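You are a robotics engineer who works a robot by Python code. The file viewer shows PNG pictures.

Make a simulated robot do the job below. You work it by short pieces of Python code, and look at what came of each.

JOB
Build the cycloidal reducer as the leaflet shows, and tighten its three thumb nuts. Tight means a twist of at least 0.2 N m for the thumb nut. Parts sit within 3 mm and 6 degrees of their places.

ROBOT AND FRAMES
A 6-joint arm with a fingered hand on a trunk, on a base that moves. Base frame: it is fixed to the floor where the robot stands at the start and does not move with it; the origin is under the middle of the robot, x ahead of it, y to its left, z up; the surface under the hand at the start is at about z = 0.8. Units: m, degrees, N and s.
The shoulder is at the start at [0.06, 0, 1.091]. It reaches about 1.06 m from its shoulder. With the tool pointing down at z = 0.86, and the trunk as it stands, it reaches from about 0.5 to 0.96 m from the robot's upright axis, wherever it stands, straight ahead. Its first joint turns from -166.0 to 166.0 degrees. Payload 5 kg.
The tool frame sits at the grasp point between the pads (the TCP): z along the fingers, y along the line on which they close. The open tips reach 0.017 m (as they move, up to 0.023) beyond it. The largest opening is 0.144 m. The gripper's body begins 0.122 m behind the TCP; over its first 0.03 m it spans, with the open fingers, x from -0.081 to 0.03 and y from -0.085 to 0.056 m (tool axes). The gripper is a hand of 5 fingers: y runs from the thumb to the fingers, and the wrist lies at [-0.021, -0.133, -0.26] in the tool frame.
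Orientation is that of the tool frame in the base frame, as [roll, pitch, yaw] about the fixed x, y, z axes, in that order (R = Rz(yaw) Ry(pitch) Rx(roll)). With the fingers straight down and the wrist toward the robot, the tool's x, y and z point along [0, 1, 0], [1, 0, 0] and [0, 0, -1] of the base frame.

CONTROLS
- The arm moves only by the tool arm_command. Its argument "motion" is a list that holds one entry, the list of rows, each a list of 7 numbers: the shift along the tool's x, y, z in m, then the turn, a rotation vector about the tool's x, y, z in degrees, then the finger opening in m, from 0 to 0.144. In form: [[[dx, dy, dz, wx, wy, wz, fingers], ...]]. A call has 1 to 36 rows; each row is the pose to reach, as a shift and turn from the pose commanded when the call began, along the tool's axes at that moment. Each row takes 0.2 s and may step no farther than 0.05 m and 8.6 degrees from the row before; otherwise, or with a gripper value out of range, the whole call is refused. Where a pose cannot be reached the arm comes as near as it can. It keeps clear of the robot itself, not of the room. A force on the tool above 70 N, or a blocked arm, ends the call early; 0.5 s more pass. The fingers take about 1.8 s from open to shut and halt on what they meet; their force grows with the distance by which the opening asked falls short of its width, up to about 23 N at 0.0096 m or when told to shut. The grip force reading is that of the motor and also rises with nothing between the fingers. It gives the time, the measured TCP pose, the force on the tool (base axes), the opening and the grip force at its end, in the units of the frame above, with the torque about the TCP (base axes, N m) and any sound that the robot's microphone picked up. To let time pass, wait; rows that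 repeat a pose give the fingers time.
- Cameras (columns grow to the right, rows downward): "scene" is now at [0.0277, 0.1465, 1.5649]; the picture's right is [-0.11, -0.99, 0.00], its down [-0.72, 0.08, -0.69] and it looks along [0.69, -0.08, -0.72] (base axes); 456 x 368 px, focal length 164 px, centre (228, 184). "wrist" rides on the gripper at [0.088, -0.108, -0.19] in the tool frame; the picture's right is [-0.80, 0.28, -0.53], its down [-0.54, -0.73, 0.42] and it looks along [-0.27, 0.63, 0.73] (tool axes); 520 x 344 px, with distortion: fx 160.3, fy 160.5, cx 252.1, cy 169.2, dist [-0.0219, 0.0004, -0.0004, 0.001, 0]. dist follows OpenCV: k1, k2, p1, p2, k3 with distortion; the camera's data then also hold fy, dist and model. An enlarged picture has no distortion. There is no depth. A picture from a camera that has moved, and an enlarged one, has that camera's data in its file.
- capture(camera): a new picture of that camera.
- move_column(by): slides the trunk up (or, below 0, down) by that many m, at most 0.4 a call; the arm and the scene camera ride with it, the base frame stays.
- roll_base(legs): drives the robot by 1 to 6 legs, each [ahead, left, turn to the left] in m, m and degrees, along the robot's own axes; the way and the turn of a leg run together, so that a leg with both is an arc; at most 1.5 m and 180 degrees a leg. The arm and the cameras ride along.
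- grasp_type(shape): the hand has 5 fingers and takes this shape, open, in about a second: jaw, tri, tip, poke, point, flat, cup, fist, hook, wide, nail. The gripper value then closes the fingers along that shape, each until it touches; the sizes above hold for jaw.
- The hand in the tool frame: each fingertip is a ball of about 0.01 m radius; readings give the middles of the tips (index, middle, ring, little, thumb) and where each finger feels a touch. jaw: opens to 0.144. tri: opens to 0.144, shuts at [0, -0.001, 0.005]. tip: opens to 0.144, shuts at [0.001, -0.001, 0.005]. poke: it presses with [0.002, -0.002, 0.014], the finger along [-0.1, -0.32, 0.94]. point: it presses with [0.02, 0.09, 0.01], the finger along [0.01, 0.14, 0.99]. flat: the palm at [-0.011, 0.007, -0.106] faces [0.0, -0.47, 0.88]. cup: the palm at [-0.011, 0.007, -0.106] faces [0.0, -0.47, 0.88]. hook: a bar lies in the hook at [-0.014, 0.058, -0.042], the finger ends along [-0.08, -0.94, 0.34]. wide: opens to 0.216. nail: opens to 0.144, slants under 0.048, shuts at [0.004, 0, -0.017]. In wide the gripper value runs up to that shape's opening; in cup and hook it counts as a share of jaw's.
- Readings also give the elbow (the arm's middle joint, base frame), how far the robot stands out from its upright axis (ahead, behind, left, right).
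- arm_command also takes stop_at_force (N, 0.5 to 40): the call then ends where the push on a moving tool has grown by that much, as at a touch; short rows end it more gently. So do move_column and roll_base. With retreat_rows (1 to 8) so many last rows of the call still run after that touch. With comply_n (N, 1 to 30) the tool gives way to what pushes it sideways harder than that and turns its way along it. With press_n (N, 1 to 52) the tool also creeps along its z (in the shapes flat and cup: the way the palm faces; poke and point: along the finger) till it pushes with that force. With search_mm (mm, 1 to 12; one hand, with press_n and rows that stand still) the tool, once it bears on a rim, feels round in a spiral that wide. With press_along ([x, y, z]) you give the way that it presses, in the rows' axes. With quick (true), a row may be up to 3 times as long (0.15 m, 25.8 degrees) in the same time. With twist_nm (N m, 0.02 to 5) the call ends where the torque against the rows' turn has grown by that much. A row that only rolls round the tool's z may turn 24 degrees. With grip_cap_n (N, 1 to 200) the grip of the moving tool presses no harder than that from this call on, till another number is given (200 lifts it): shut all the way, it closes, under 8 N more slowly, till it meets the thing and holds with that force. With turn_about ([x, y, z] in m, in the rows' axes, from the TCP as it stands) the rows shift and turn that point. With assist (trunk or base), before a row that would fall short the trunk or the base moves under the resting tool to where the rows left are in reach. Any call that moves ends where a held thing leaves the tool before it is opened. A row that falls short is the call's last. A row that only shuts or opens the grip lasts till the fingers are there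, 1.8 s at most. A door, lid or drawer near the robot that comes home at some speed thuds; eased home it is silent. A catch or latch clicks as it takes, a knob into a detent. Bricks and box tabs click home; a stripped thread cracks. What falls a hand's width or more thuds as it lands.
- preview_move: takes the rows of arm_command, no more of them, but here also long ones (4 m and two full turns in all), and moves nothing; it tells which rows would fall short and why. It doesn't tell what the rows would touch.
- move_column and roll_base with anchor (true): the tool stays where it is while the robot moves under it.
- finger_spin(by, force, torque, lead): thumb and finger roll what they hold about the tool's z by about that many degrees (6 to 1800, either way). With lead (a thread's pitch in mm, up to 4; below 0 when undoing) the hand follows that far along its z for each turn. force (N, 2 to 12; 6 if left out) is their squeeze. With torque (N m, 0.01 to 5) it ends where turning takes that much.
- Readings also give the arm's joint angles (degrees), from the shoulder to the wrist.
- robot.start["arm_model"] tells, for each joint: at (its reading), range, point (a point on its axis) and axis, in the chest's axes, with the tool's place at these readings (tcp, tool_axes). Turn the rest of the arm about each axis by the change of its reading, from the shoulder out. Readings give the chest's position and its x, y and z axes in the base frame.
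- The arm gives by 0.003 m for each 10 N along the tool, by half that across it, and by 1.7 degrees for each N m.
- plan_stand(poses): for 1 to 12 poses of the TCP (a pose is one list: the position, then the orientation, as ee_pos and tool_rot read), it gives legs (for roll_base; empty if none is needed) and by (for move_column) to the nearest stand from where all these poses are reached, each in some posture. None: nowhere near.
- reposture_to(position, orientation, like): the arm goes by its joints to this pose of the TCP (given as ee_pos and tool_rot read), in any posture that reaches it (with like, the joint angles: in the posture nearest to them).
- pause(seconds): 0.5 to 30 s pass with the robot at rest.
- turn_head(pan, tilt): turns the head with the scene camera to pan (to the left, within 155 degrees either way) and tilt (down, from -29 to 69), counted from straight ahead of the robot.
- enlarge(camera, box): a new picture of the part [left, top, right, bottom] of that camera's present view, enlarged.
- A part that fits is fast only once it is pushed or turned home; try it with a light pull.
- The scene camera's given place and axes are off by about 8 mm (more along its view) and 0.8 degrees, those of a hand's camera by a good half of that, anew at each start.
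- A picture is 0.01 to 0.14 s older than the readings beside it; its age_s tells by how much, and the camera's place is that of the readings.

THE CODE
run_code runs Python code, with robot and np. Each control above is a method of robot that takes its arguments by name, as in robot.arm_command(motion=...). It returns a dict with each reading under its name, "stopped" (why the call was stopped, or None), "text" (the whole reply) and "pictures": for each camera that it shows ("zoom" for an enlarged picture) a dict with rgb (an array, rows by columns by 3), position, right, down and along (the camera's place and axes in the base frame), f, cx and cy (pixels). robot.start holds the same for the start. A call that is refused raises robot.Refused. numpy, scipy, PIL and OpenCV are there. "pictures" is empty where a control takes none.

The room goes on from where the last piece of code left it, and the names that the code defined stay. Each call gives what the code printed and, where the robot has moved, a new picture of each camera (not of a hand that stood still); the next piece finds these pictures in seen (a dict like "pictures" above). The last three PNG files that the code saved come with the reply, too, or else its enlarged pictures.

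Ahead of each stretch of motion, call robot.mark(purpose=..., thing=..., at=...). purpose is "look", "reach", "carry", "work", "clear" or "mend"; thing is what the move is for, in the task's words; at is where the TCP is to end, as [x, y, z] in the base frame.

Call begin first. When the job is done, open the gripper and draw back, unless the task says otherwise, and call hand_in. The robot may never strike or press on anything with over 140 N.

Request:
begin()

```text
The code runs in /workdir/runs/start0.
t: 0.0
ee_pos: [0.5378, 0.0281, 1.0637]
tool_rot: [179.9, 0.0, 89.9]
contact_force: [0.0, 0.0, -0.2]
moment: [0.01, -0.01, 0.03]
opening: 0.1436
grasp_force: 0.0
shape: jaw
fingertips: [[0.0087, 0.0804, 0.0054], [-0.0156, 0.0823, 0.006], [-0.0393, 0.0831, -0.0011], [-0.0612, 0.0798, -0.0252], [-0.0001, -0.0829, 0.0033]]
joint angles: [-0.9, -14.4, 0.0, 126.7, -10.2, 35.6, -7.5]
elbow: [0.011, 0.0012, 1.445]
trunk travel left (down, up): [-0.5, 0.09]
robot x, y, heading: [0.0007, 0.0013, 0.1]
stands out: [0.646, 0.319, 0.319, 0.319]
chest position: [0.0003, 0.0002, 1.0902]
chest axes: [[1.0, 0.0, -0.0004], [0.0, 1.0, -0.0004], [0.0004, 0.0004, 1.0]]
head pan, tilt: [-6.6, 46.2]
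at 0 s; pictures: scene, wrist
```

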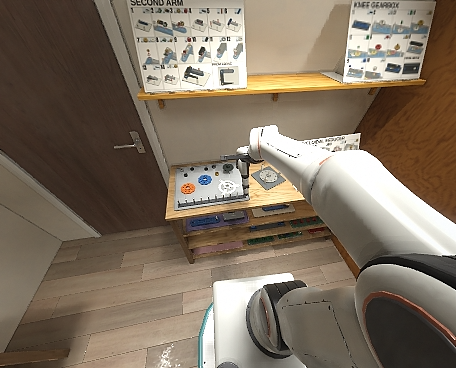

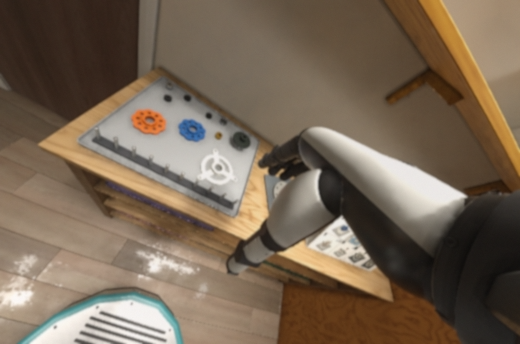

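```python
import json
from PIL import Image
print({k:(v if k not in('pictures',) else list(v.keys())) for k,v in robot.start.items()})
def save(p,name,s=1):
    im=Image.fromarray(np.asarray(p['rgb']).astype(np.uint8))
    if s!=1: im=im.resize((int(im.width*s),int(im.height*s)),Image.BICUBIC)
    im.save(name)
r=robot.enlarge(camera='scene',box=[160,140,300,230]); print(r['text']); z1=r['pictures']['zoom']; print({k:v for k,v in z1.items() if k!='rgb'}, z1['rgb'].shape)
save(z1,'a.png')
r=robot.enlarge(camera='scene',box=[280,115,380,185]); save(r['pictures']['zoom'],'b.png')
r=robot.enlarge(camera='wrist',box=[60,60,290,230]); save(r['pictures']['zoom'],'c.png')
```

```text
{'stopped': None, 'text': 't: 0.0\nee_pos: [0.5378, 0.0281, 1.0637]\ntool_rot: [179.9, 0.0, 89.9]\ncontact_force: [0.0, 0.0, -0.2]\nmoment: [0.01, -0.01, 0.03]\nopening: 0.1436\ngrasp_force: 0.0\nshape: jaw\nfingertips: [[0.0087, 0.0804, 0.0054], [-0.0156, 0.0823, 0.006], [-0.0393, 0.0831, -0.0011], [-0.0612, 0.0798, -0.0252], [-0.0001, -0.0829, 0.0033]]\njoint angles: [-0.9, -14.4, 0.0, 126.7, -10.2, 35.6, -7.5]\nelbow: [0.011, 0.0012, 1.445]\ntrunk travel left (down, up): [-0.5, 0.09]\nrobot x, y, heading: [0.0007, 0.0013, 0.1]\nstands out: [0.646, 0.319, 0.319, 0.319]\nchest position: [0.0003, 0.0002, 1.0902]\nchest axes: [[1.0, 0.0, -0.0004], [0.0, 1.0, -0.0004], [0.0004, 0.0004, 1.0]]\nhead pan, tilt: [-6.6, 46.2]', 't': 0.0, 'ee_pos': [0.5378, 0.0281, 1.0637], 'tool_rot': [179.9, 0.0, 89.9], 'contact_force': [0.0, 0.0, -0.2], 'moment': [0.01, -0.01, 0.03], 'opening': 0.1436, 'grasp_force': 0.0, 'shape': 'jaw', 'fingertips': [[0.0087, 0.0804, 0.0054], [-0.0156, 0.0823, 0.006], [-0.0393, 0.0831, -0.0011], [-0.0612, 0.0798, -0.0252], [-0.0001, -0.0829, 0.0033]], 'joint angles': [-0.9, -14.4, 0.0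, 126.7, -10.2, 35.6, -7.5], 'elbow': [0.011, 0.0012, 1.445], 'trunk travel left (down, up)': [-0.5, 0.09], 'robot x, y, heading': [0.0007, 0.0013, 0.1], 'stands out': [0.646, 0.319, 0.319, 0.319], 'chest position': [0.0003, 0.0002, 1.0902], 'chest axes': [[1.0, 0.0, -0.0004], [0.0, 1.0, -0.0004], [0.0004, 0.0004, 1.0]], 'head pan, tilt': [-6.6, 46.2], 'pictures': ['scene', 'wrist'], 'arm_model': {'at': [-0.92, -14.42, 0.0, 126.72, -10.21, 35.61, -7.46], 'range': [[-164.0, 164.0], [-84.0, 118.0], [0.0, 0.0], [2.0, 147.0], [-164.0, 164.0], [-164.0, 164.0], [-172.0, 172.0]], 'point': [[0.0596, -0.0004, -0.1714], [0.0595, -0.0005, 0.0003], [0.0331, -0.0009, 0.103], [0.0092, -0.0014, 0.3526], [0.1455, 0.0008, 0.339], [0.4037, 0.005, 0.2333], [0.4458, 0.005, 0.1774]], 'axis': [[0.0004, 0.0004, -1.0], [-0.0161, 0.9999, 0.0004], [0.0, 0.0, 0.0], [-0.0161, 0.9999, 0.0004], [0.9253, 0.015, -0.379], [0.3909, 0.8587, -0.3313], [0.6022, 0.0003, -0.7983]], 'slides': [False, False, False, False, False, False, False], 'tcp': [0.5371, 0.0264, -0.0268], 'tool_axes': [[-0.0001, 1.0, 0.0004], [1.0, 0.0001, 0.0005], [0.0005, 0.0004, -1.0]]}}
3.26 times; it has an f, cx and cy of its own
{'position': array([0.0277, 0.1465, 1.5649]), 'right': array([-1.142e-01, -9.935e-01,  5.000e-04]), 'down': array([-0.7175,  0.0821, -0.6917]), 'along': array([ 0.6871, -0.0793, -0.7222]), 'f': 535.0, 'cx': 221.5, 'cy': 180.7, 'age_s': 0.02} (368, 456, 3)
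at 0 s; pictures: a.png, b.png, c.png
```

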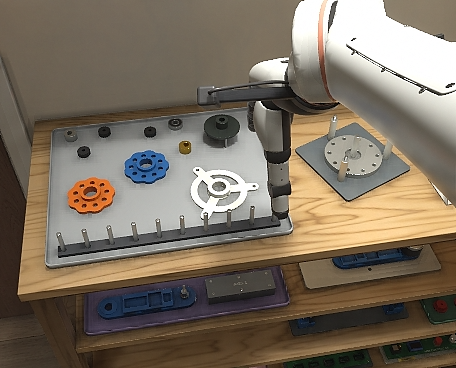

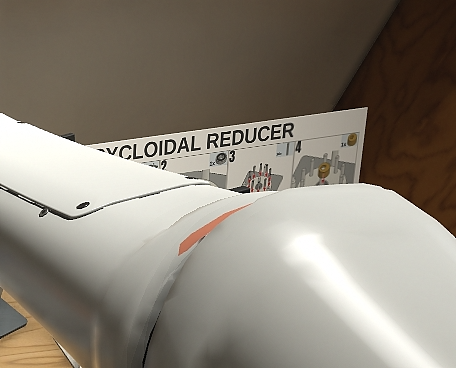

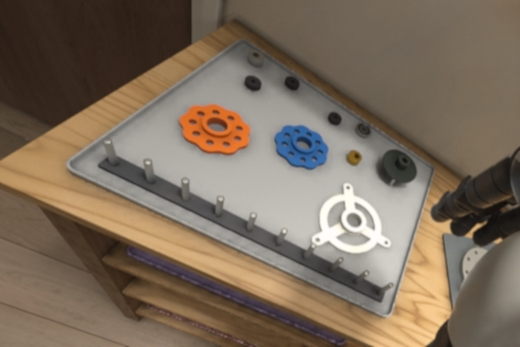

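```python
import cv2
from scipy.spatial.transform import Rotation as Rot
Z={}
def zoom(cam,box,name=None,s=2,key=None):
    r=robot.enlarge(camera=cam,box=list(box)); p=r['pictures']['zoom']
    if name: save(p,name,s)
    Z[key or name]=p
    return p
zoom('scene',[172,165,232,215],'a.png',key='s0a')
zoom('scene',[205,160,265,210],'b.png',key='s0b')
zoom('scene',[240,155,300,205],'c.png',key='s0c')
print({k:v for k,v in Z['s0a'].items() if k!='rgb'})
print({k:v for k,v in robot.start['pictures']['wrist'].items() if k!='rgb'})
```

```text
{'position': array([0.0277, 0.1465, 1.5649]), 'right': array([-1.142e-01, -9.935e-01,  5.000e-04]), 'down': array([-0.7175,  0.0821, -0.6917]), 'along': array([ 0.6871, -0.0793, -0.7222]), 'f': 1209.0, 'cx': 419.4, 'cy': 139.8, 'age_s': 0.02}
{'position': array([0.429 , 0.1156, 1.2533]), 'right': array([ 0.2853, -0.7953,  0.5349]), 'down': array([-0.7244, -0.5443, -0.423 ]), 'along': array([ 0.6276, -0.2667, -0.7314]), 'f': 160.3, 'cx': 252.1, 'cy': 169.2, 'fy': 160.5, 'dist': array([-0.0219,  0.0004, -0.0004,  0.001 ,  0.    ]), 'model': 'radial', 'age_s': 0.03}
at 0 s; pictures: a.png, b.png, c.png
```

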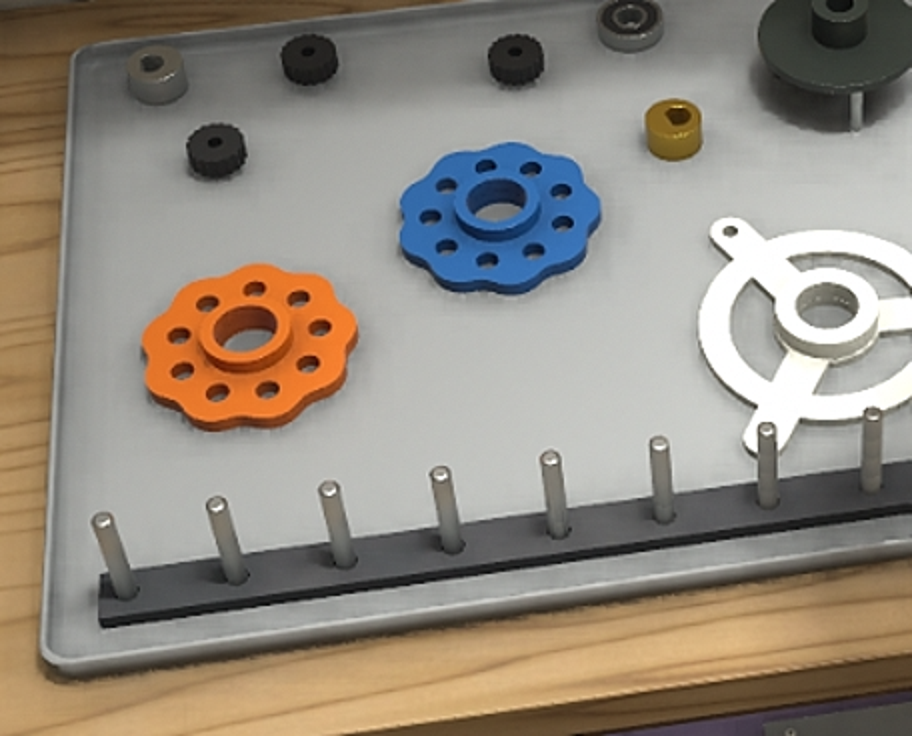

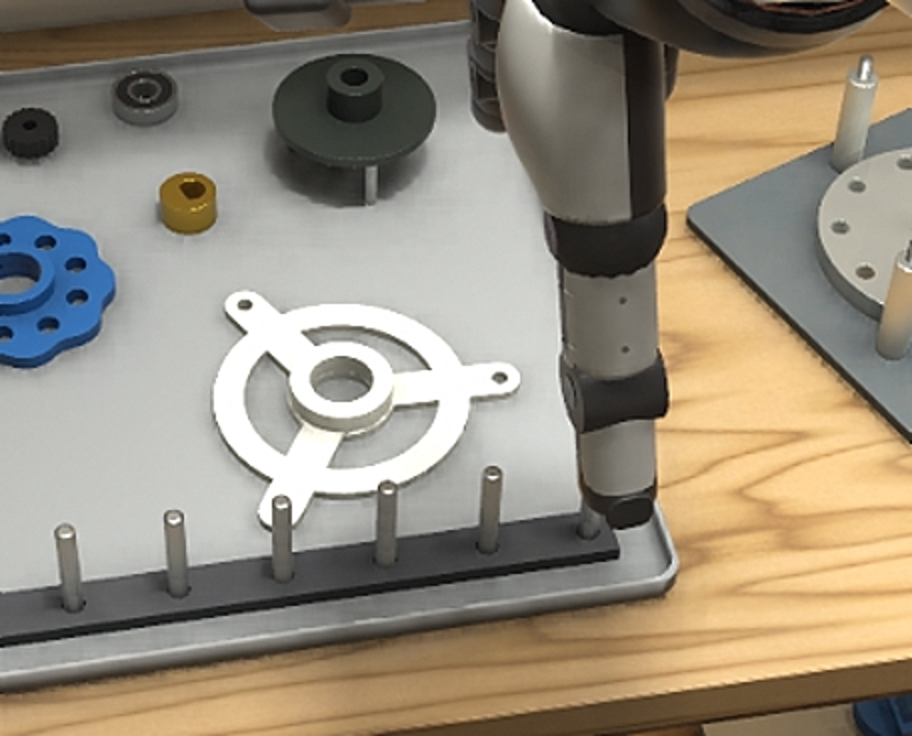

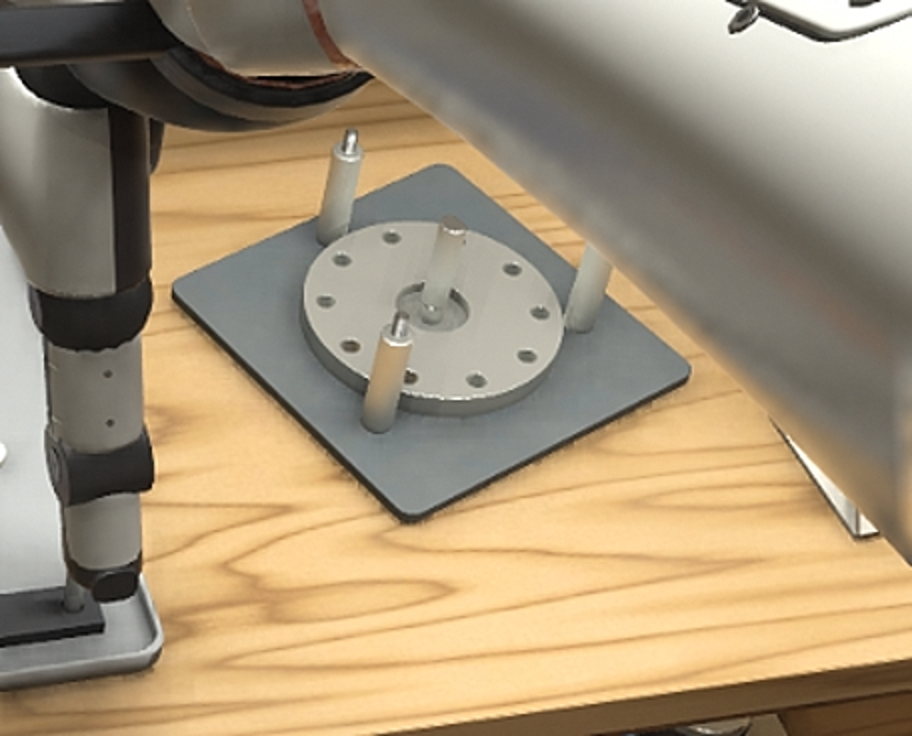

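```python
zoom('wrist',[290,200,400,290],'a.png',key='w0a')
zoom('wrist',[150,75,260,160],'b.png',key='w0b')
zoom('wrist',[170,130,290,225],'c.png',key='w0c')
```

```text
at 0 s; pictures: a.png, b.png, c.png
```

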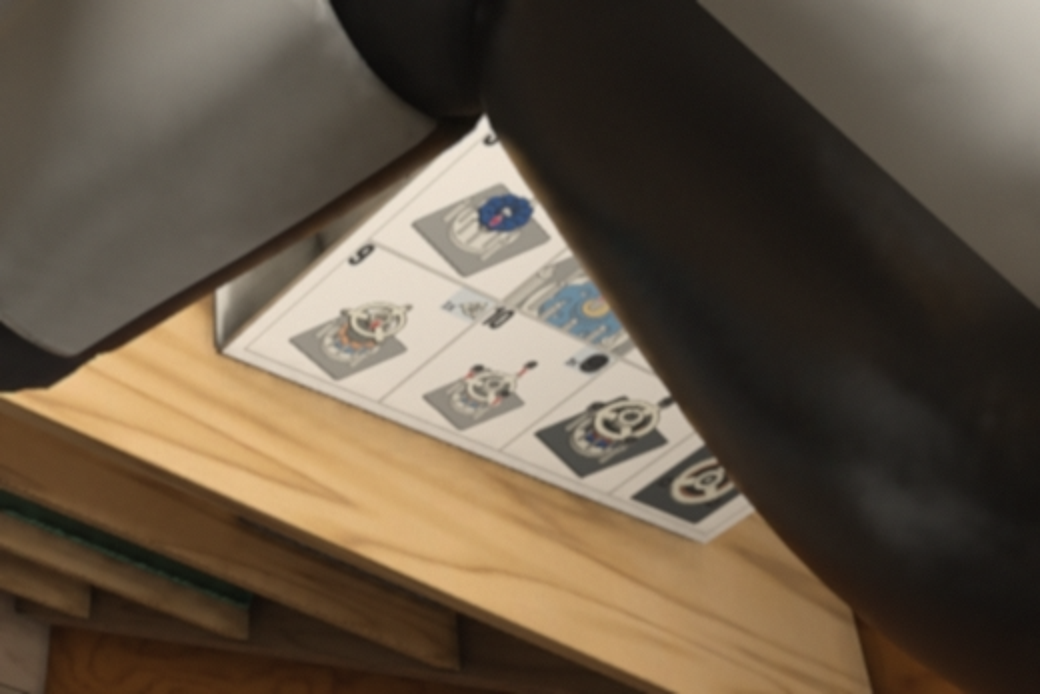

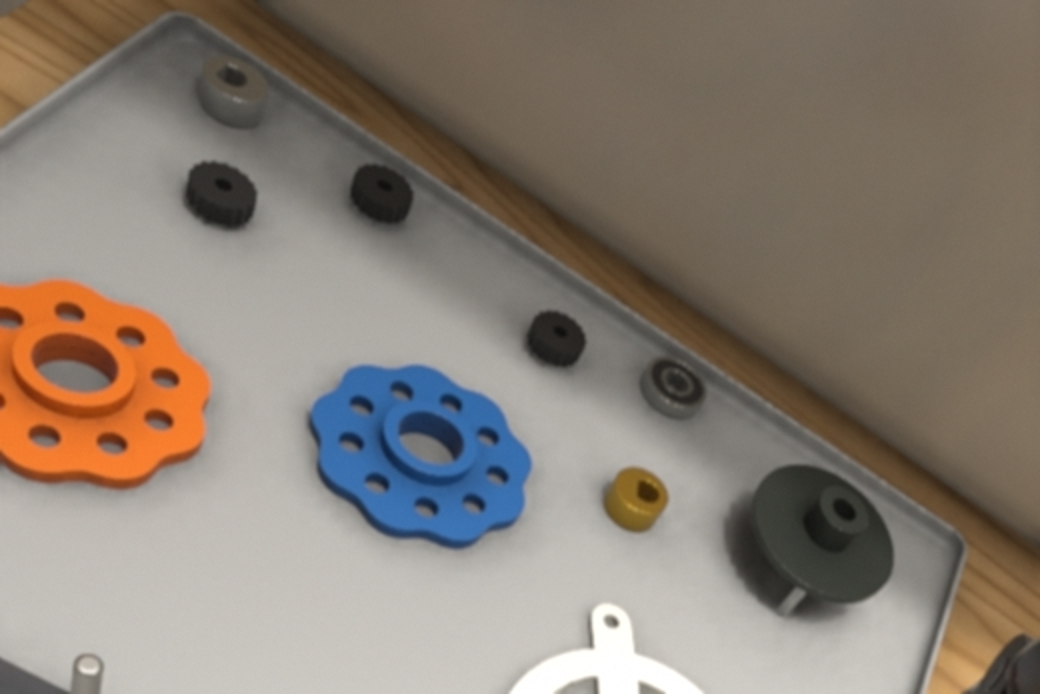

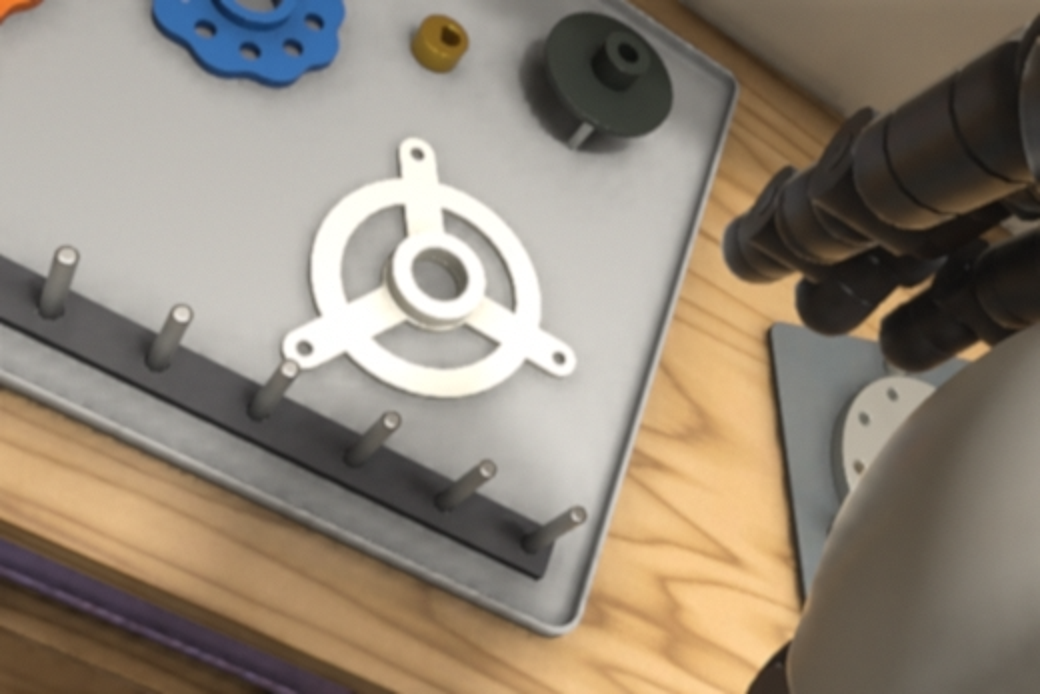

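```python
def ray(p,u,v,s=1):
    u=(u+0.5)/s-0.5; v=(v+0.5)/s-0.5
    x=(u-p['cx'])/p['f']; y=(v-p['cy'])/p.get('fy',p['f'])
    if 'dist' in p and p['dist'] is not None:
        K=np.array([[p['f'],0,p['cx']],[0,p.get('fy',p['f']),p['cy']],[0,0,1.]])
        x,y=cv2.undistortPoints(np.array([[[u,v]]],float),K,np.array(p['dist'],float))[0,0]
    d=np.array(p['along'])+x*np.array(p['right'])+y*np.array(p['down'])
    return np.array(p['position'],float),d/np.linalg.norm(d)
def onz(p,u,v,z,s=1):
    o,d=ray(p,u,v,s); return o+d*(z-o[2])/d[2]
def tri(*rays):
    A=np.zeros((3,3));b=np.zeros(3)
    for o,d in rays:
        M=np.eye(3)-np.outer(d,d);A+=M;b+=M@o
    x=np.linalg.solve(A,b)
    return x,[float(np.linalg.norm(np.cross(x-o,d))) for o,d in rays]
def proj(p,X,s=1):
    X=np.atleast_2d(X)-np.array(p['position'])
    c=np.stack([X@p['right'],X@p['down'],X@p['along']],1)
    K=np.array([[p['f'],0,p['cx']],[0,p.get('fy',p['f']),p['cy']],[0,0,1.]])
    uv=cv2.projectPoints(c,np.zeros(3),np.zeros(3),K,np.array(p.get('dist',np.zeros(5)),float))[0][:,0]
    return (uv+0.5)*s-0.5
np.set_printoptions(precision=4,suppress=True,linewidth=150)
pairs={'nutA':(('s0a',215,143),('w0b',223,184)),'nutB':(('s0a',309,51),('w0b',384,185)),'nutC':(('s0a',515,52),('w0b',559,331)),
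'bearing':(('s0a',630,15),('w0b',677,383)),'gcam':(('s0a',152,63),('w0b',232,75)),'ycam':(('s0a',677,115),('w0b',647,490)),
'blue':(('s0a',497,197),('w0b',431,437)),'orange':(('s0a',245,328),('w0b',74,361)),'hub':(('s0b',354,76),('w0b',843,510)),
'cov1':(('s0b',244,304),('w0c',417,153)),'cov2':(('s0b',499,378),('w0c',559,358)),'pin9':(('s0b',492,473),('w0c',487,468)),'pin5':(('s0b',65,531),('w0c',66,255)),
'cover':(('s0b',341,378),('w0c',438,274))}
for k,(a,b) in pairs.items():
    print(k,*tri(ray(Z[a[0]],a[1],a[2],2),ray(Z[b[0]],b[1],b[2],2)))
print('base',onz(Z['s0c'],432,310,0.81,2))
for uv in [(222,352),(705,541)]: print(onz(Z['w0a'],*uv,0.8,2))
print(Z['w0a']['rgb'].shape)
```

```text
nutA [0.8762 0.3396 0.7976] [0.0014935865330863954, 0.0014935865330862519]
nutB [0.937  0.2988 0.7975] [0.0015049966778035706, 0.001504996677803631]
nutC [0.9373 0.2006 0.7875] [0.0011689107886060928, 0.001168910788605897]
bearing [0.9759 0.1425 0.7727] [0.0019086682518057584, 0.00190866825180563]
gcam [0.9315 0.3721 0.8017] [0.001616917364140789, 0.0016169173641410212]
ycam [0.8778 0.1239 0.7924] [0.0018946926679811534, 0.0018946926679811282]
blue [0.8197 0.2089 0.8029] [0.002001220585218321, 0.0020012205852185136]
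orange [0.7512 0.3175 0.8031] [0.001817825961302165, 0.0018178259613021244]
hub [0.8422 0.0515 0.8856] [0.0012495296117538749, 0.0012495296117539614]
cov1 [0.7972 0.1052 0.794 ] [0.002178011214032835, 0.002178011214032884]
cov2 [ 0.732  -0.0005  0.8038] [0.002787891959405959, 0.0027878919594059187]
pin9 [0.641  0.0187 0.8474] [0.0025142512381704633, 0.0025142512381704576]
pin5 [0.6323 0.1871 0.8426] [0.0018581005542924326, 0.0018581005542923433]
cover [0.7306 0.0687 0.8121] [0.0020523665599705967, 0.0020523665599705898]
base [ 0.7885 -0.2123  0.81  ]
[ 0.6516 -0.3672  0.8   ]
[ 0.7076 -0.7952  0.8   ]
(347, 520, 3)
at 0 s; pictures: none, as the robot has not moved
```

```python
poses=[[0.63,0.35,0.84,180,0,90],[0.645,-0.02,0.84,180,0,90],[0.93,0.372,0.81,180,0,110],[0.945,0.145,0.81,180,0,100],[0.79,-0.21,0.84,180,0,75],[0.79,-0.21,0.95,180,0,75],[0.93,0.3,0.92,180,0,105]]
r=robot.plan_stand(poses=poses); print(r['text'])
zoom('scene',[296,128,346,160],'a.png',key='l0')
```

```text
legs: [[0.15, 0.15, 0.0]]
by: 0.0
at 0 s; pictures: scene, wrist, a.png
```

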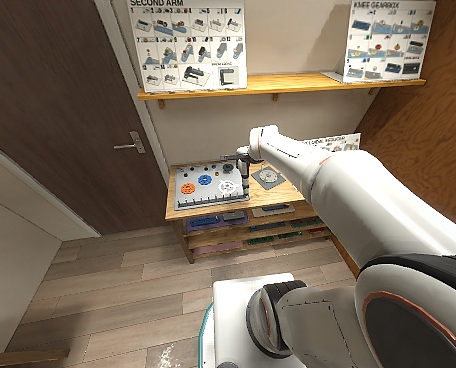

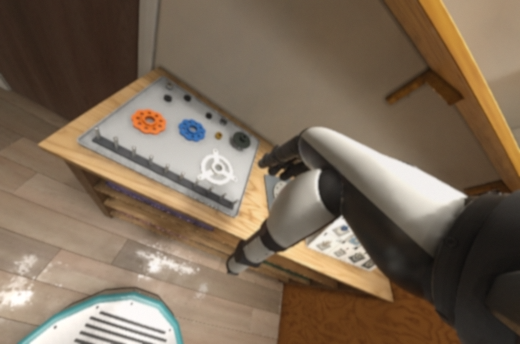

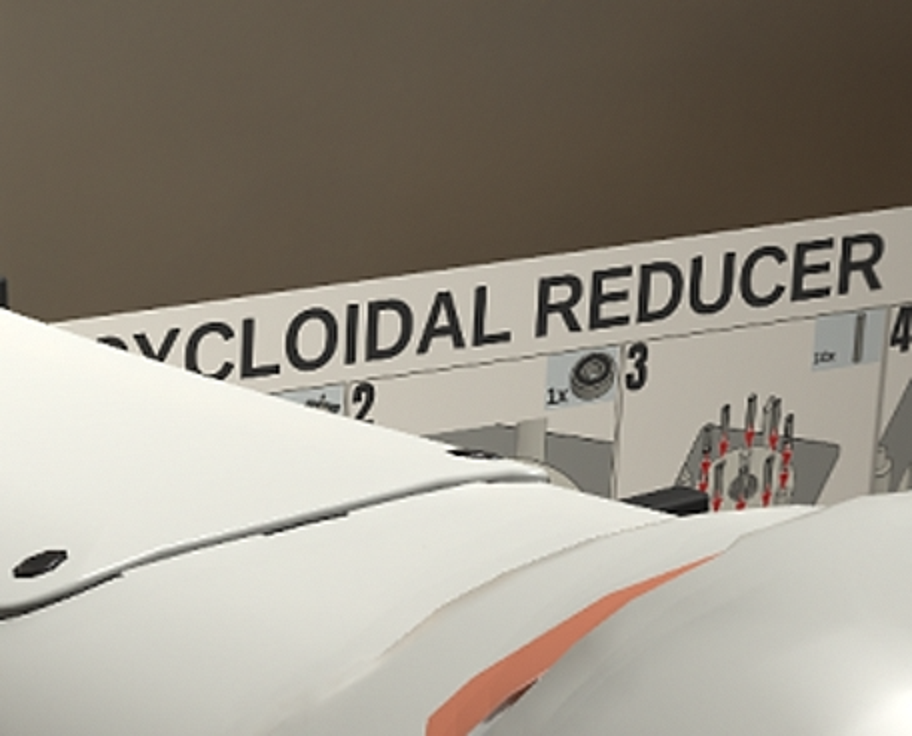

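```python
from scipy.optimize import least_squares
S0=robot.start['pictures']['scene'];W0=robot.start['pictures']['wrist']
save(S0,'a.png',2);save(W0,'b.png',2)
AM=robot.start['arm_model']
def fk(q,full=False):
    T=np.eye(4);pts=[]
    for i in range(7):
        p=np.array(AM['point'][i]);pts.append((T@np.r_[p,1])[:3])
        if i==2: continue
        a=np.array(AM['axis'][i]);a=a/np.linalg.norm(a)
        R=Rot.from_rotvec(a*np.radians(q[i]-AM['at'][i])).as_matrix()
        M=np.eye(4);M[:3,:3]=R;M[:3,3]=p-R@p;T=T@M
    M=np.eye(4);M[:3,:3]=np.array(AM['tool_axes']).T;M[:3,3]=AM['tcp']
    return (T@M,pts) if full else T@M
IDX=[0,1,3,4,5,6]
def ik(p,R,chest,q0=None):
    q0=np.array(AM['at'] if q0 is None else q0,float)
    lo=np.array(AM['range'])[IDX,0];hi=np.array(AM['range'])[IDX,1]
    def f(x):
        q=np.zeros(7);q[IDX]=x;T=fk(q)
        return np.r_[(T[:3,3]+chest-p)*1000,np.degrees(Rot.from_matrix(T[:3,:3]@R.T).as_rotvec())*2]
    s=least_squares(f,np.clip(q0[IDX],lo+.1,hi-.1),bounds=(lo,hi))
    q=np.zeros(7);q[IDX]=s.x
    return q,np.linalg.norm(s.fun)
def Rz(yaw,roll=180,pitch=0): return Rot.from_euler('xyz',[roll,pitch,yaw],degrees=True).as_matrix()
for ch in ([0.1,0.05,1.09],[0.12,0.08,1.0],[0.15,0.15,1.09]):
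    print(ch)
    for P in poses+[[0.65,0.0,0.92,180,0,90],[0.73,-0.21,0.85,180,0,120],[0.85,-0.21,0.85,180,0,30]]:
        q,e=ik(np.array(P[:3]),Rz(P[5]),np.array(ch));print(P,q.round(0),round(e,1))
```

```text
[0.1, 0.05, 1.09]
[0.63, 0.35, 0.84, 180, 0, 90] [-40.  21.   0. 123. -82.  27. 100.] 0.0
[0.645, -0.02, 0.84, 180, 0, 90] [ 14.  12.   0. 136. -62. -11.  55.] 0.0
[0.93, 0.372, 0.81, 180, 0, 110] [-21.  59.   0.  60.  -9.  27.  -4.] 0.0
[0.945, 0.145, 0.81, 180, 0, 100] [ -4.  52.   0.  73.   6.  21. -20.] 0.0
[0.79, -0.21, 0.84, 180, 0, 75] [ 26.  35.   0. 100.  33.  13. -49.] 0.0
[0.79, -0.21, 0.95, 180, 0, 75] [ 26.  25.   0.  97.  11.  26. -32.] 0.0
[0.93, 0.3, 0.92, 180, 0, 105] [-17.  47.   0.  67. -11.  35.  -6.] 0.0
[0.65, 0.0, 0.92, 180, 0, 90] [ 11.   1.   0. 134.  35.  12. -50.] 0.0
[0.73, -0.21, 0.85, 180, 0, 120] [  37.   37.    0.   94.   37.   53. -116.] 0.0
[0.85, -0.21, 0.85, 180, 0, 30] [ 14.  43.   0.  83. -58.  42.  70.] 0.0
[0.12, 0.08, 1.0]
[0.63, 0.35, 0.84, 180, 0, 90] [-38.   6.   0. 127. -62.  32.  75.] 0.0
[0.645, -0.02, 0.84, 180, 0, 90] [ 20.  -2.   0. 135.  43.  19. -67.] 0.0
[0.93, 0.372, 0.81, 180, 0, 110] [-20.  47.   0.  69.  -8.  32.  -9.] 0.0
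[0.945, 0.145, 0.81, 180, 0, 100] [ -2.  41.   0.  79.   5.  28. -24.] 0.0
[0.79, -0.21, 0.84, 180, 0, 75] [ 30.  26.   0.  99.  19.  25. -42.] 0.0
[0.79, -0.21, 0.95, 180, 0, 75] [ 30.  19.   0.  92.   6.  39. -36.] 0.0
[0.93, 0.3, 0.92, 180, 0, 105] [-15.  37.   0.  69. -11.  42. -11.] 0.0
[0.65, 0.0, 0.92, 180, 0, 90] [ 17. -10.   0. 130.  16.  29. -42.] 0.0
[0.73, -0.21, 0.85, 180, 0, 120] [  40.   30.    0.   91.   27.   63. -112.] 0.0
[0.85, -0.21, 0.85, 180, 0, 30] [ 18.  35.   0.  83. -51.  46.  56.] 0.0
[0.15, 0.15, 1.09]
[0.63, 0.35, 0.84, 180, 0, 90] [ -32.    9.    0.  140. -101.   22.  117.] 0.0
[0.645, -0.02, 0.84, 180, 0, 90] [  32.   12.    0.  137.   87.   22. -125.] 0.0
[0.93, 0.372, 0.81, 180, 0, 110] [-15.  47.   0.  84.  10.  15. -22.] 0.0
[0.945, 0.145, 0.81, 180, 0, 100] [   5.   45.    0.   87. -140.  -17.  138.] 0.0
[0.79, -0.21, 0.84, 180, 0, 75] [  38.   36.    0.   97. -125.  -21.  119.] 0.0
[0.79, -0.21, 0.95, 180, 0, 75] [ 38.  27.   0.  95.  22.  32. -54.] 0.0
[0.93, 0.3, 0.92, 180, 0, 105] [ -9.  35.   0.  86.   3.  26. -20.] 0.0
[0.65, 0.0, 0.92, 180, 0, 90] [ 29.  -1.   0. 136.  51.  23. -85.] 0.0
[0.73, -0.21, 0.85, 180, 0, 120] [  47.   41.    0.   87.   30.   62. -123.] 0.0
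[0.85, -0.21, 0.85, 180, 0, 30] [ 25.  41.   0.  87. -55.  33.  64.] 0.0
at 0 s; pictures: a.png, b.png
```

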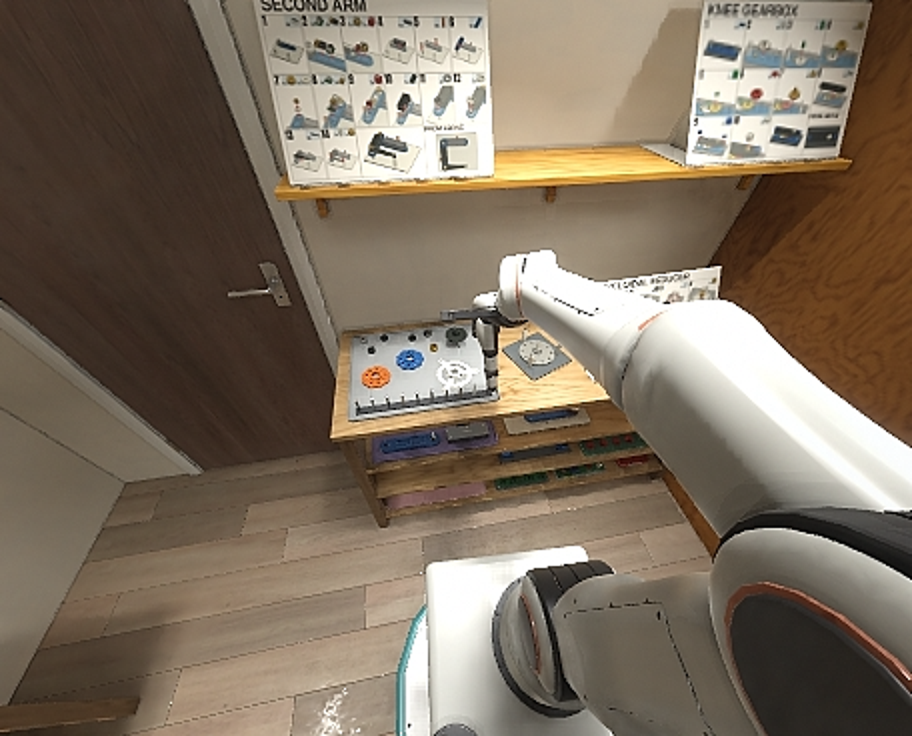

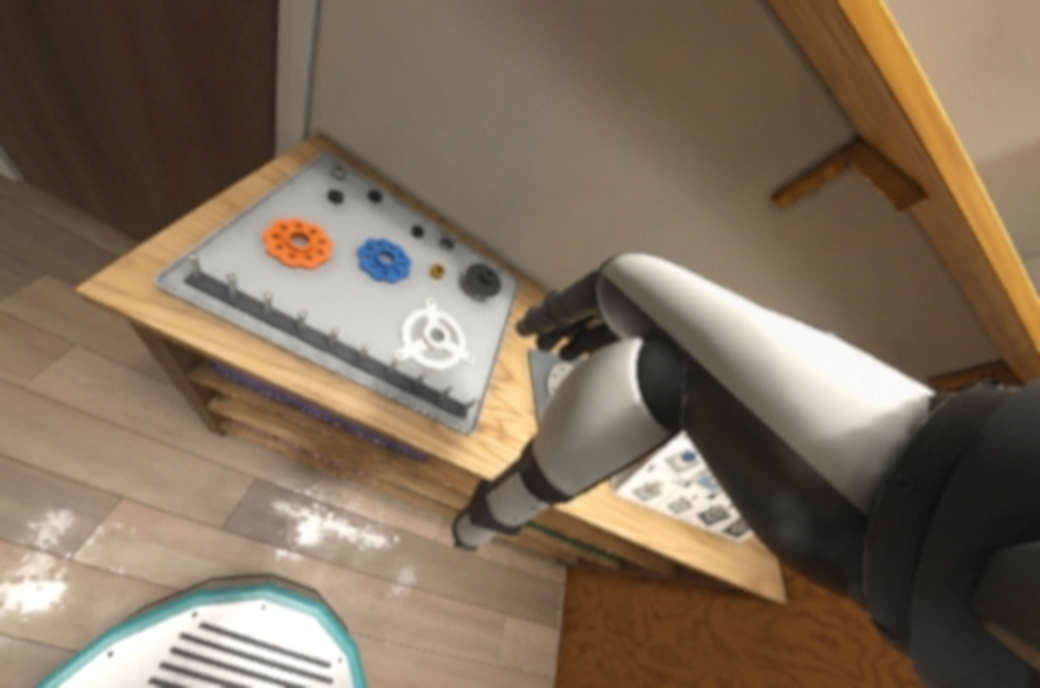

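```python
o1,a=ray(W0,872,0,2);_,b=ray(W0,1039,300,2);n=np.cross(a,b)
for uv in [(277,192),(850,161)]:
    o,d=ray(S0,*uv,2);t=(o1-o)@n/(d@n);print('shelf',o+t*d)
for uv in [(331,436),(610,400),(342,331)]: print('table',onz(S0,*uv,0.8,2))
for uv in [(427,563),(585,547)]: print('trunkbox',onz(S0,*uv,0.85,2))
for ch in ([0.08,0.05,0.95],[0.1,0.06,0.92]):
    print(ch)
    for P in poses+[[0.65,0.0,0.92,180,0,90],[0.73,-0.21,0.85,180,0,120],[0.85,-0.21,0.85,180,0,30],[0.93,0.372,0.81,180,0,80],[0.93,0.372,0.81,180,0,140]]:
        q,e=ik(np.array(P[:3]),Rz(P[5]),np.array(ch));T,pts=fk(q,True);print(P,q.round(0),round(e,1),(pts[3]+ch).round(2),(pts[5]+ch).round(2))
```

```text
shelf [0.7894 0.4279 1.3294]
shelf [ 0.8163 -0.8915  1.3411]
table [0.5438 0.427  0.8   ]
table [ 0.5759 -0.3731  0.8   ]
table [0.9891 0.4526 0.8   ]
trunkbox [0.1999 0.1834 0.85  ]
trunkbox [ 0.1923 -0.1291  0.85  ]
[0.08, 0.05, 0.95]
[0.63, 0.35, 0.84, 180, 0, 90] [-38.   8.   0. 115. -53.  39.  60.] 0.0 [0.21 0.1  1.29] [0.5  0.33 1.1 ]
[0.645, -0.02, 0.84, 180, 0, 90] [ 14.  -2.   0. 127.  18.  23. -40.] 0.0 [0.16 0.04 1.31] [ 0.51 -0.04  1.1 ]
[0.93, 0.372, 0.81, 180, 0, 110] [-21.  55.   0.  48. -13.  47. -11.] 0.0 [0.43 0.16 1.12] [0.81 0.31 1.07]
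[0.945, 0.145, 0.81, 180, 0, 100] [ -4.  46.   0.  64.  -4.  39. -20.] 0.0 [0.42 0.07 1.17] [0.82 0.1  1.07]
[0.79, -0.21, 0.84, 180, 0, 75] [ 25.  26.   0.  91.   6.  31. -29.] 0.0 [ 0.31 -0.03  1.25] [ 0.66 -0.2   1.1 ]
[0.79, -0.21, 0.95, 180, 0, 75] [ 25.  21.   0.  82.  -3.  47. -28.] 0.0 [ 0.29 -0.02  1.27] [ 0.66 -0.2   1.21]
[0.93, 0.3, 0.92, 180, 0, 105] [-16.  46.   0.  47. -17.  58. -14.] 0.0 [0.41 0.13 1.17] [0.81 0.24 1.18]
[0.65, 0.0, 0.92, 180, 0, 90] [ 11.  -8.   0. 121.   3.  36. -28.] 0.0 [0.13 0.05 1.31] [ 0.52 -0.02  1.18]
[0.73, -0.21, 0.85, 180, 0, 120] [  35.   29.    0.   85.   23.   66. -104.] 0.0 [ 0.31 -0.07  1.24] [ 0.63 -0.3   1.11]
[0.85, -0.21, 0.85, 180, 0, 30] [ 14.  37.   0.  72. -50.  57.  49.] 0.0 [ 0.38 -0.01  1.21] [ 0.76 -0.11  1.11]
[0.93, 0.372, 0.81, 180, 0, 80] [-26.  58.   0.  42. -43.  61.  32.] 0.0 [0.43 0.19 1.1 ] [0.8  0.37 1.07]
[0.93, 0.372, 0.81, 180, 0, 140] [-16.  66.   0.  29.   6.  66. -60.] 0.0 [0.46 0.14 1.06] [0.86 0.26 1.07]
[0.1, 0.06, 0.92]
[0.63, 0.35, 0.84, 180, 0, 90] [-39.   3.   0. 117. -50.  42.  55.] 0.0 [0.2  0.09 1.27] [0.5  0.33 1.1 ]
[0.645, -0.02, 0.84, 180, 0, 90] [ 16.  -7.   0. 128.  15.  29. -41.] 0.0 [0.15 0.06 1.28] [ 0.51 -0.04  1.1 ]
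[0.93, 0.372, 0.81, 180, 0, 110] [-21.  48.   0.  55. -13.  46. -11.] 0.0 [0.43 0.16 1.13] [0.81 0.31 1.07]
[0.945, 0.145, 0.81, 180, 0, 100] [ -4.  40.   0.  69.  -4.  40. -21.] 0.0 [0.42 0.08 1.17] [0.82 0.1  1.07]
[0.79, -0.21, 0.84, 180, 0, 75] [ 27.  22.   0.  92.   6.  35. -32.] 0.0 [ 0.31 -0.02  1.23] [ 0.66 -0.2   1.1 ]
[0.79, -0.21, 0.95, 180, 0, 75] [ 27.  18.   0.  82.  -3.  51. -31.] 0.0 [ 0.29 -0.01  1.24] [ 0.66 -0.2   1.21]
[0.93, 0.3, 0.92, 180, 0, 105] [-16.  41.   0.  52. -16.  59. -14.] 0.0 [0.41 0.13 1.16] [0.81 0.24 1.18]
[0.65, 0.0, 0.92, 180, 0, 90] [ 13. -12.   0. 121.   2.  41. -32.] 0.0 [0.13 0.07 1.27] [ 0.52 -0.02  1.18]
[0.73, -0.21, 0.85, 180, 0, 120] [  37.   26.    0.   85.   21.   70. -105.] 0.0 [ 0.31 -0.05  1.22] [ 0.63 -0.3   1.11]
[0.85, -0.21, 0.85, 180, 0, 30] [ 15.  33.   0.  75. -49.  58.  46.] 0.0 [0.38 0.   1.2 ] [ 0.76 -0.11  1.11]
[0.93, 0.372, 0.81, 180, 0, 80] [-26.  51.   0.  51. -43.  59.  33.] 0.0 [0.43 0.19 1.11] [0.8  0.37 1.07]
[0.93, 0.372, 0.81, 180, 0, 140] [-16.  56.   0.  41.   8.  63. -61.] 0.0 [0.46 0.14 1.08] [0.86 0.26 1.07]
at 0 s; pictures: none, as the robot has not moved
```

```python
import pickle
ST={'r':robot.start}
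def state(r):
    ST['r']=r; return r
def pose():
    r=ST['r']; return np.array(r['ee_pos']),Rot.from_euler('xyz',r['tool_rot'],degrees=True).as_matrix()
def zoom(cam,box,name=None,s=2,key=None):
    r=robot.enlarge(camera=cam,box=[float(b) for b in box]); p=dict(r['pictures']['zoom'])
    p['cam']=cam;p['tcp'],p['R']=pose()
    if name: save(p,name,s)
    Z[key or name]=p
    return p
for k in Z:
    Z[k]['cam']='scene' if k[0] in 'sl' else 'wrist'; Z[k]['tcp'],Z[k]['R']=pose()
zoom('wrist',[75,95,175,165],key='w0d');zoom('wrist',[120,80,220,150],key='w0e')
def brief(r):
    print({k:r.get(k) for k in ['t','ee_pos','tool_rot','contact_force','moment','opening','grasp_force','stopped']})
robot.mark(purpose='reach',thing='bearing',at=[0.658,0.088,0.924])
r=state(robot.roll_base(legs=[[0.12,0.06,0]]));print(r['text'])
for k,b in {'w1a':[150,60,290,155],'w1b':[70,110,210,205],'w1c':[130,170,290,275]}.items(): zoom('wrist',b,key=k)
r=state(robot.move_column(by=-0.14));print(r['text'])
```

```text
t: 1.6
ee_pos: [0.6602, 0.0869, 1.0644]
tool_rot: [-180.0, 0.1, 89.9]
contact_force: [-0.1, -0.2, -0.3]
moment: [0.03, 0.03, 0.01]
opening: 0.144
grasp_force: 0.1
shape: jaw
fingertips: [[0.0087, 0.0804, 0.0054], [-0.0156, 0.0823, 0.006], [-0.0393, 0.0831, -0.0011], [-0.0612, 0.0798, -0.0252], [-0.0001, -0.0829, 0.0033]]
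joint angles: [-0.9, -14.4, 0.0, 126.7, -10.2, 35.7, -7.5]
elbow: [0.1311, 0.0591, 1.4418]
trunk travel left (down, up): [-0.5, 0.09]
robot x, y, heading: [0.1215, 0.0624, 0.0]
stands out: [0.646, 0.319, 0.319, 0.319]
chest position: [0.1211, 0.0608, 1.0906]
chest axes: [[1.0, 0.0, -0.0005], [0.0, 1.0, -0.0005], [0.0005, 0.0005, 1.0]]
head pan, tilt: [-6.6, 46.2]
t: 3.9
ee_pos: [0.6601, 0.0862, 0.9235]
tool_rot: [179.9, 0.1, 89.9]
contact_force: [0.3, -0.4, -0.3]
moment: [-0.01, 0.03, 0.0]
opening: 0.144
grasp_force: 0.1
shape: jaw
fingertips: [[0.0087, 0.0804, 0.0054], [-0.0156, 0.0823, 0.006], [-0.0393, 0.0831, -0.0011], [-0.0612, 0.0798, -0.0252], [-0.0001, -0.0829, 0.0033]]
joint angles: [-0.9, -14.5, 0.0, 126.7, -10.2, 35.7, -7.6]
elbow: [0.1324, 0.0596, 1.3013]
trunk travel left (down, up): [-0.36, 0.23]
robot x, y, heading: [0.1216, 0.0624, 0.0]
stands out: [0.646, 0.319, 0.319, 0.319]
chest position: [0.1217, 0.0608, 0.9503]
chest axes: [[1.0, 0.0, -0.0004], [0.0, 1.0, -0.0004], [0.0004, 0.0004, 1.0]]
head pan, tilt: [-6.6, 46.2]
at 4 s; pictures: scene, wrist, 017_zoom.png, 018_zoom.png, 019_zoom.png
```

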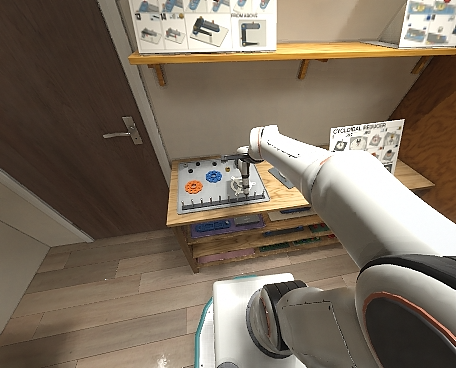

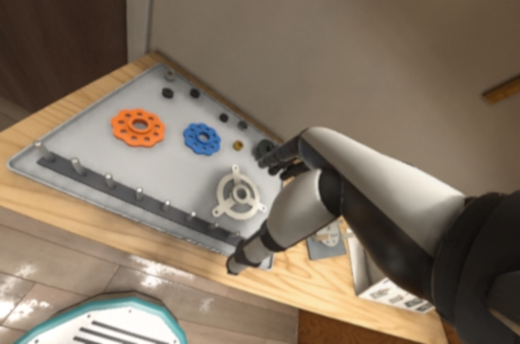

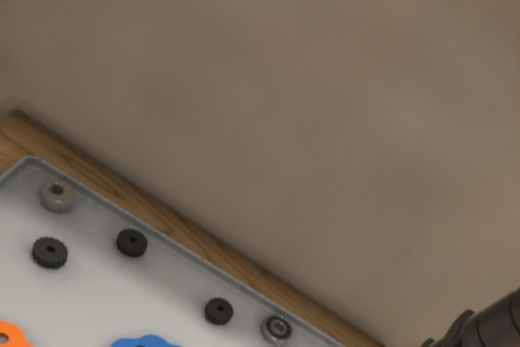

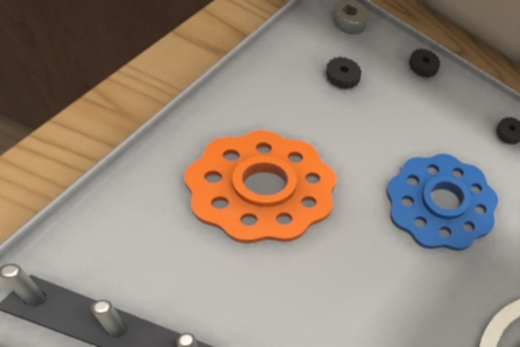

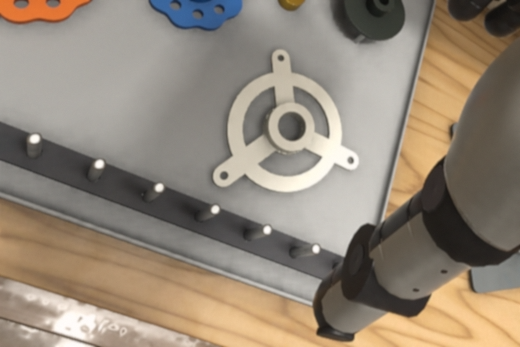

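```python
zoom('scene',[325,118,407,182],'a.png',key='l1')
zoom('wrist',[150,60,236,118],key='w2a');zoom('wrist',[200,100,286,158],'b.png',key='w2b');zoom('wrist',[100,95,186,153],key='w2c');zoom('wrist',[160,108,246,166],key='w2d')
zoom('wrist',[190,158,290,226],key='w2e');zoom('wrist',[25,125,155,212],key='w2f');zoom('wrist',[125,170,255,257],key='w2g');zoom('wrist',[285,205,371,263],'c.png',key='w2h')
zoom('scene',[172,155,248,216],key='s2a');zoom('scene',[215,150,291,211],key='s2b')
```

```text
at 4 s; pictures: a.png, b.png, c.png
```

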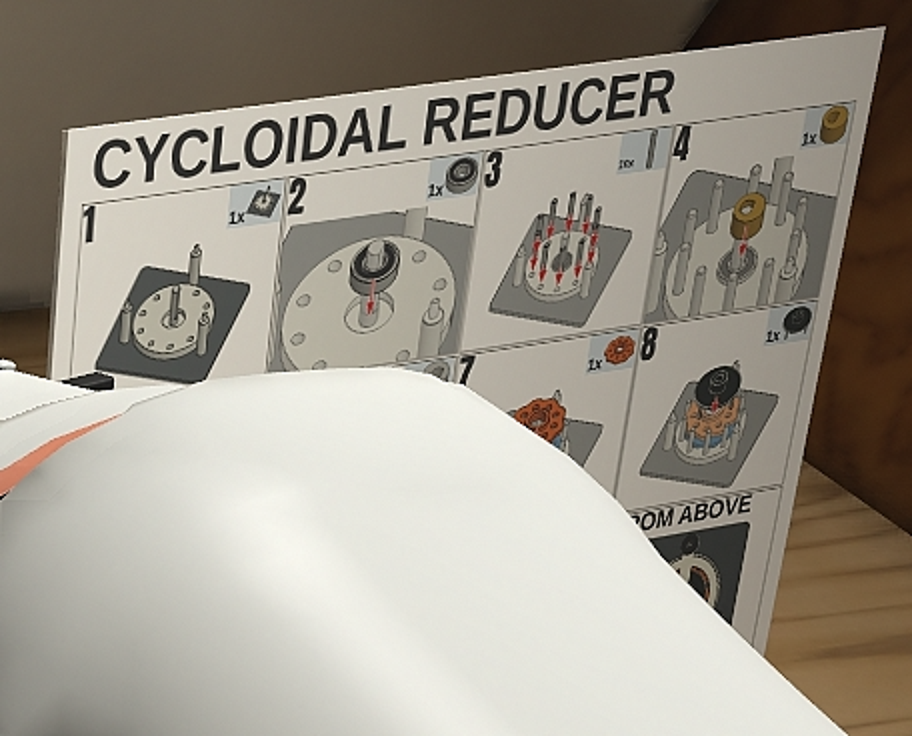

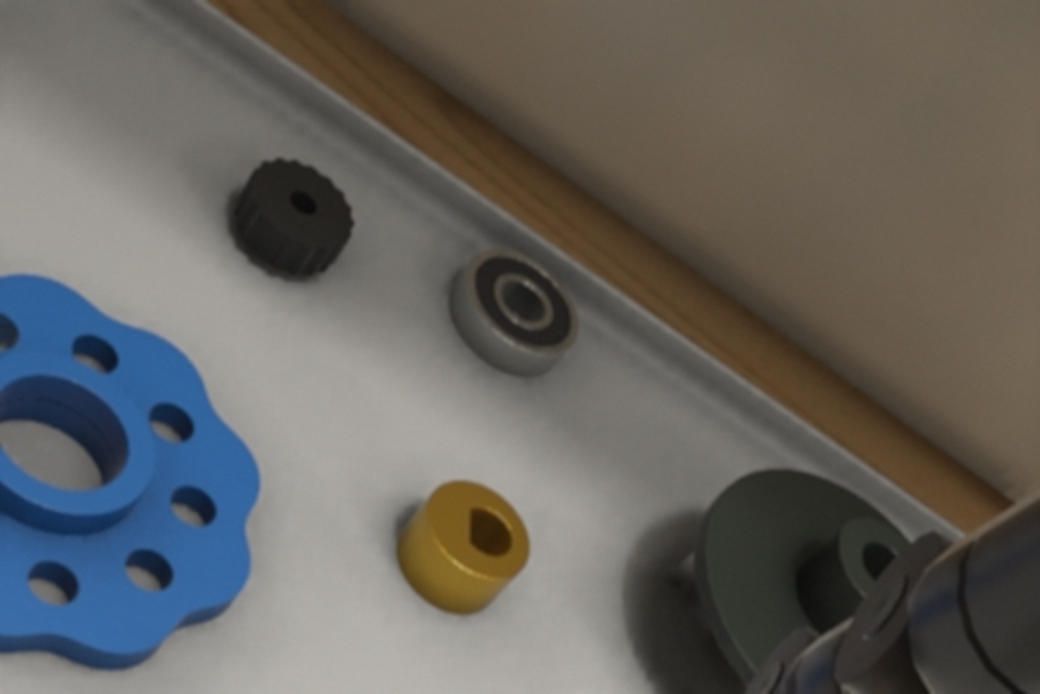

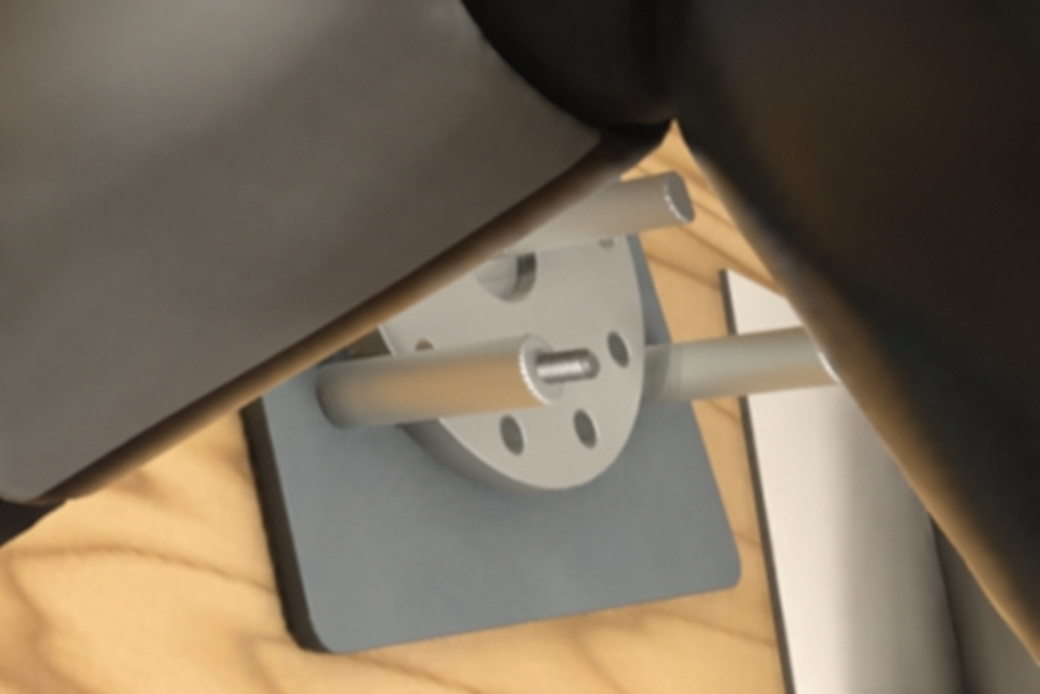

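```python
import os;print(os.getcwd())
for k in Z:
    if not k.endswith('png'): save(Z[k],f'z_{k}.png',2)
save(Z['w2a'],'a.png',2);save(Z['w2c'],'b.png',2);save(Z['w2d'],'c.png',2)
```

```text
/workdir/runs/start0
at 4 s; pictures: a.png, b.png, c.png
```

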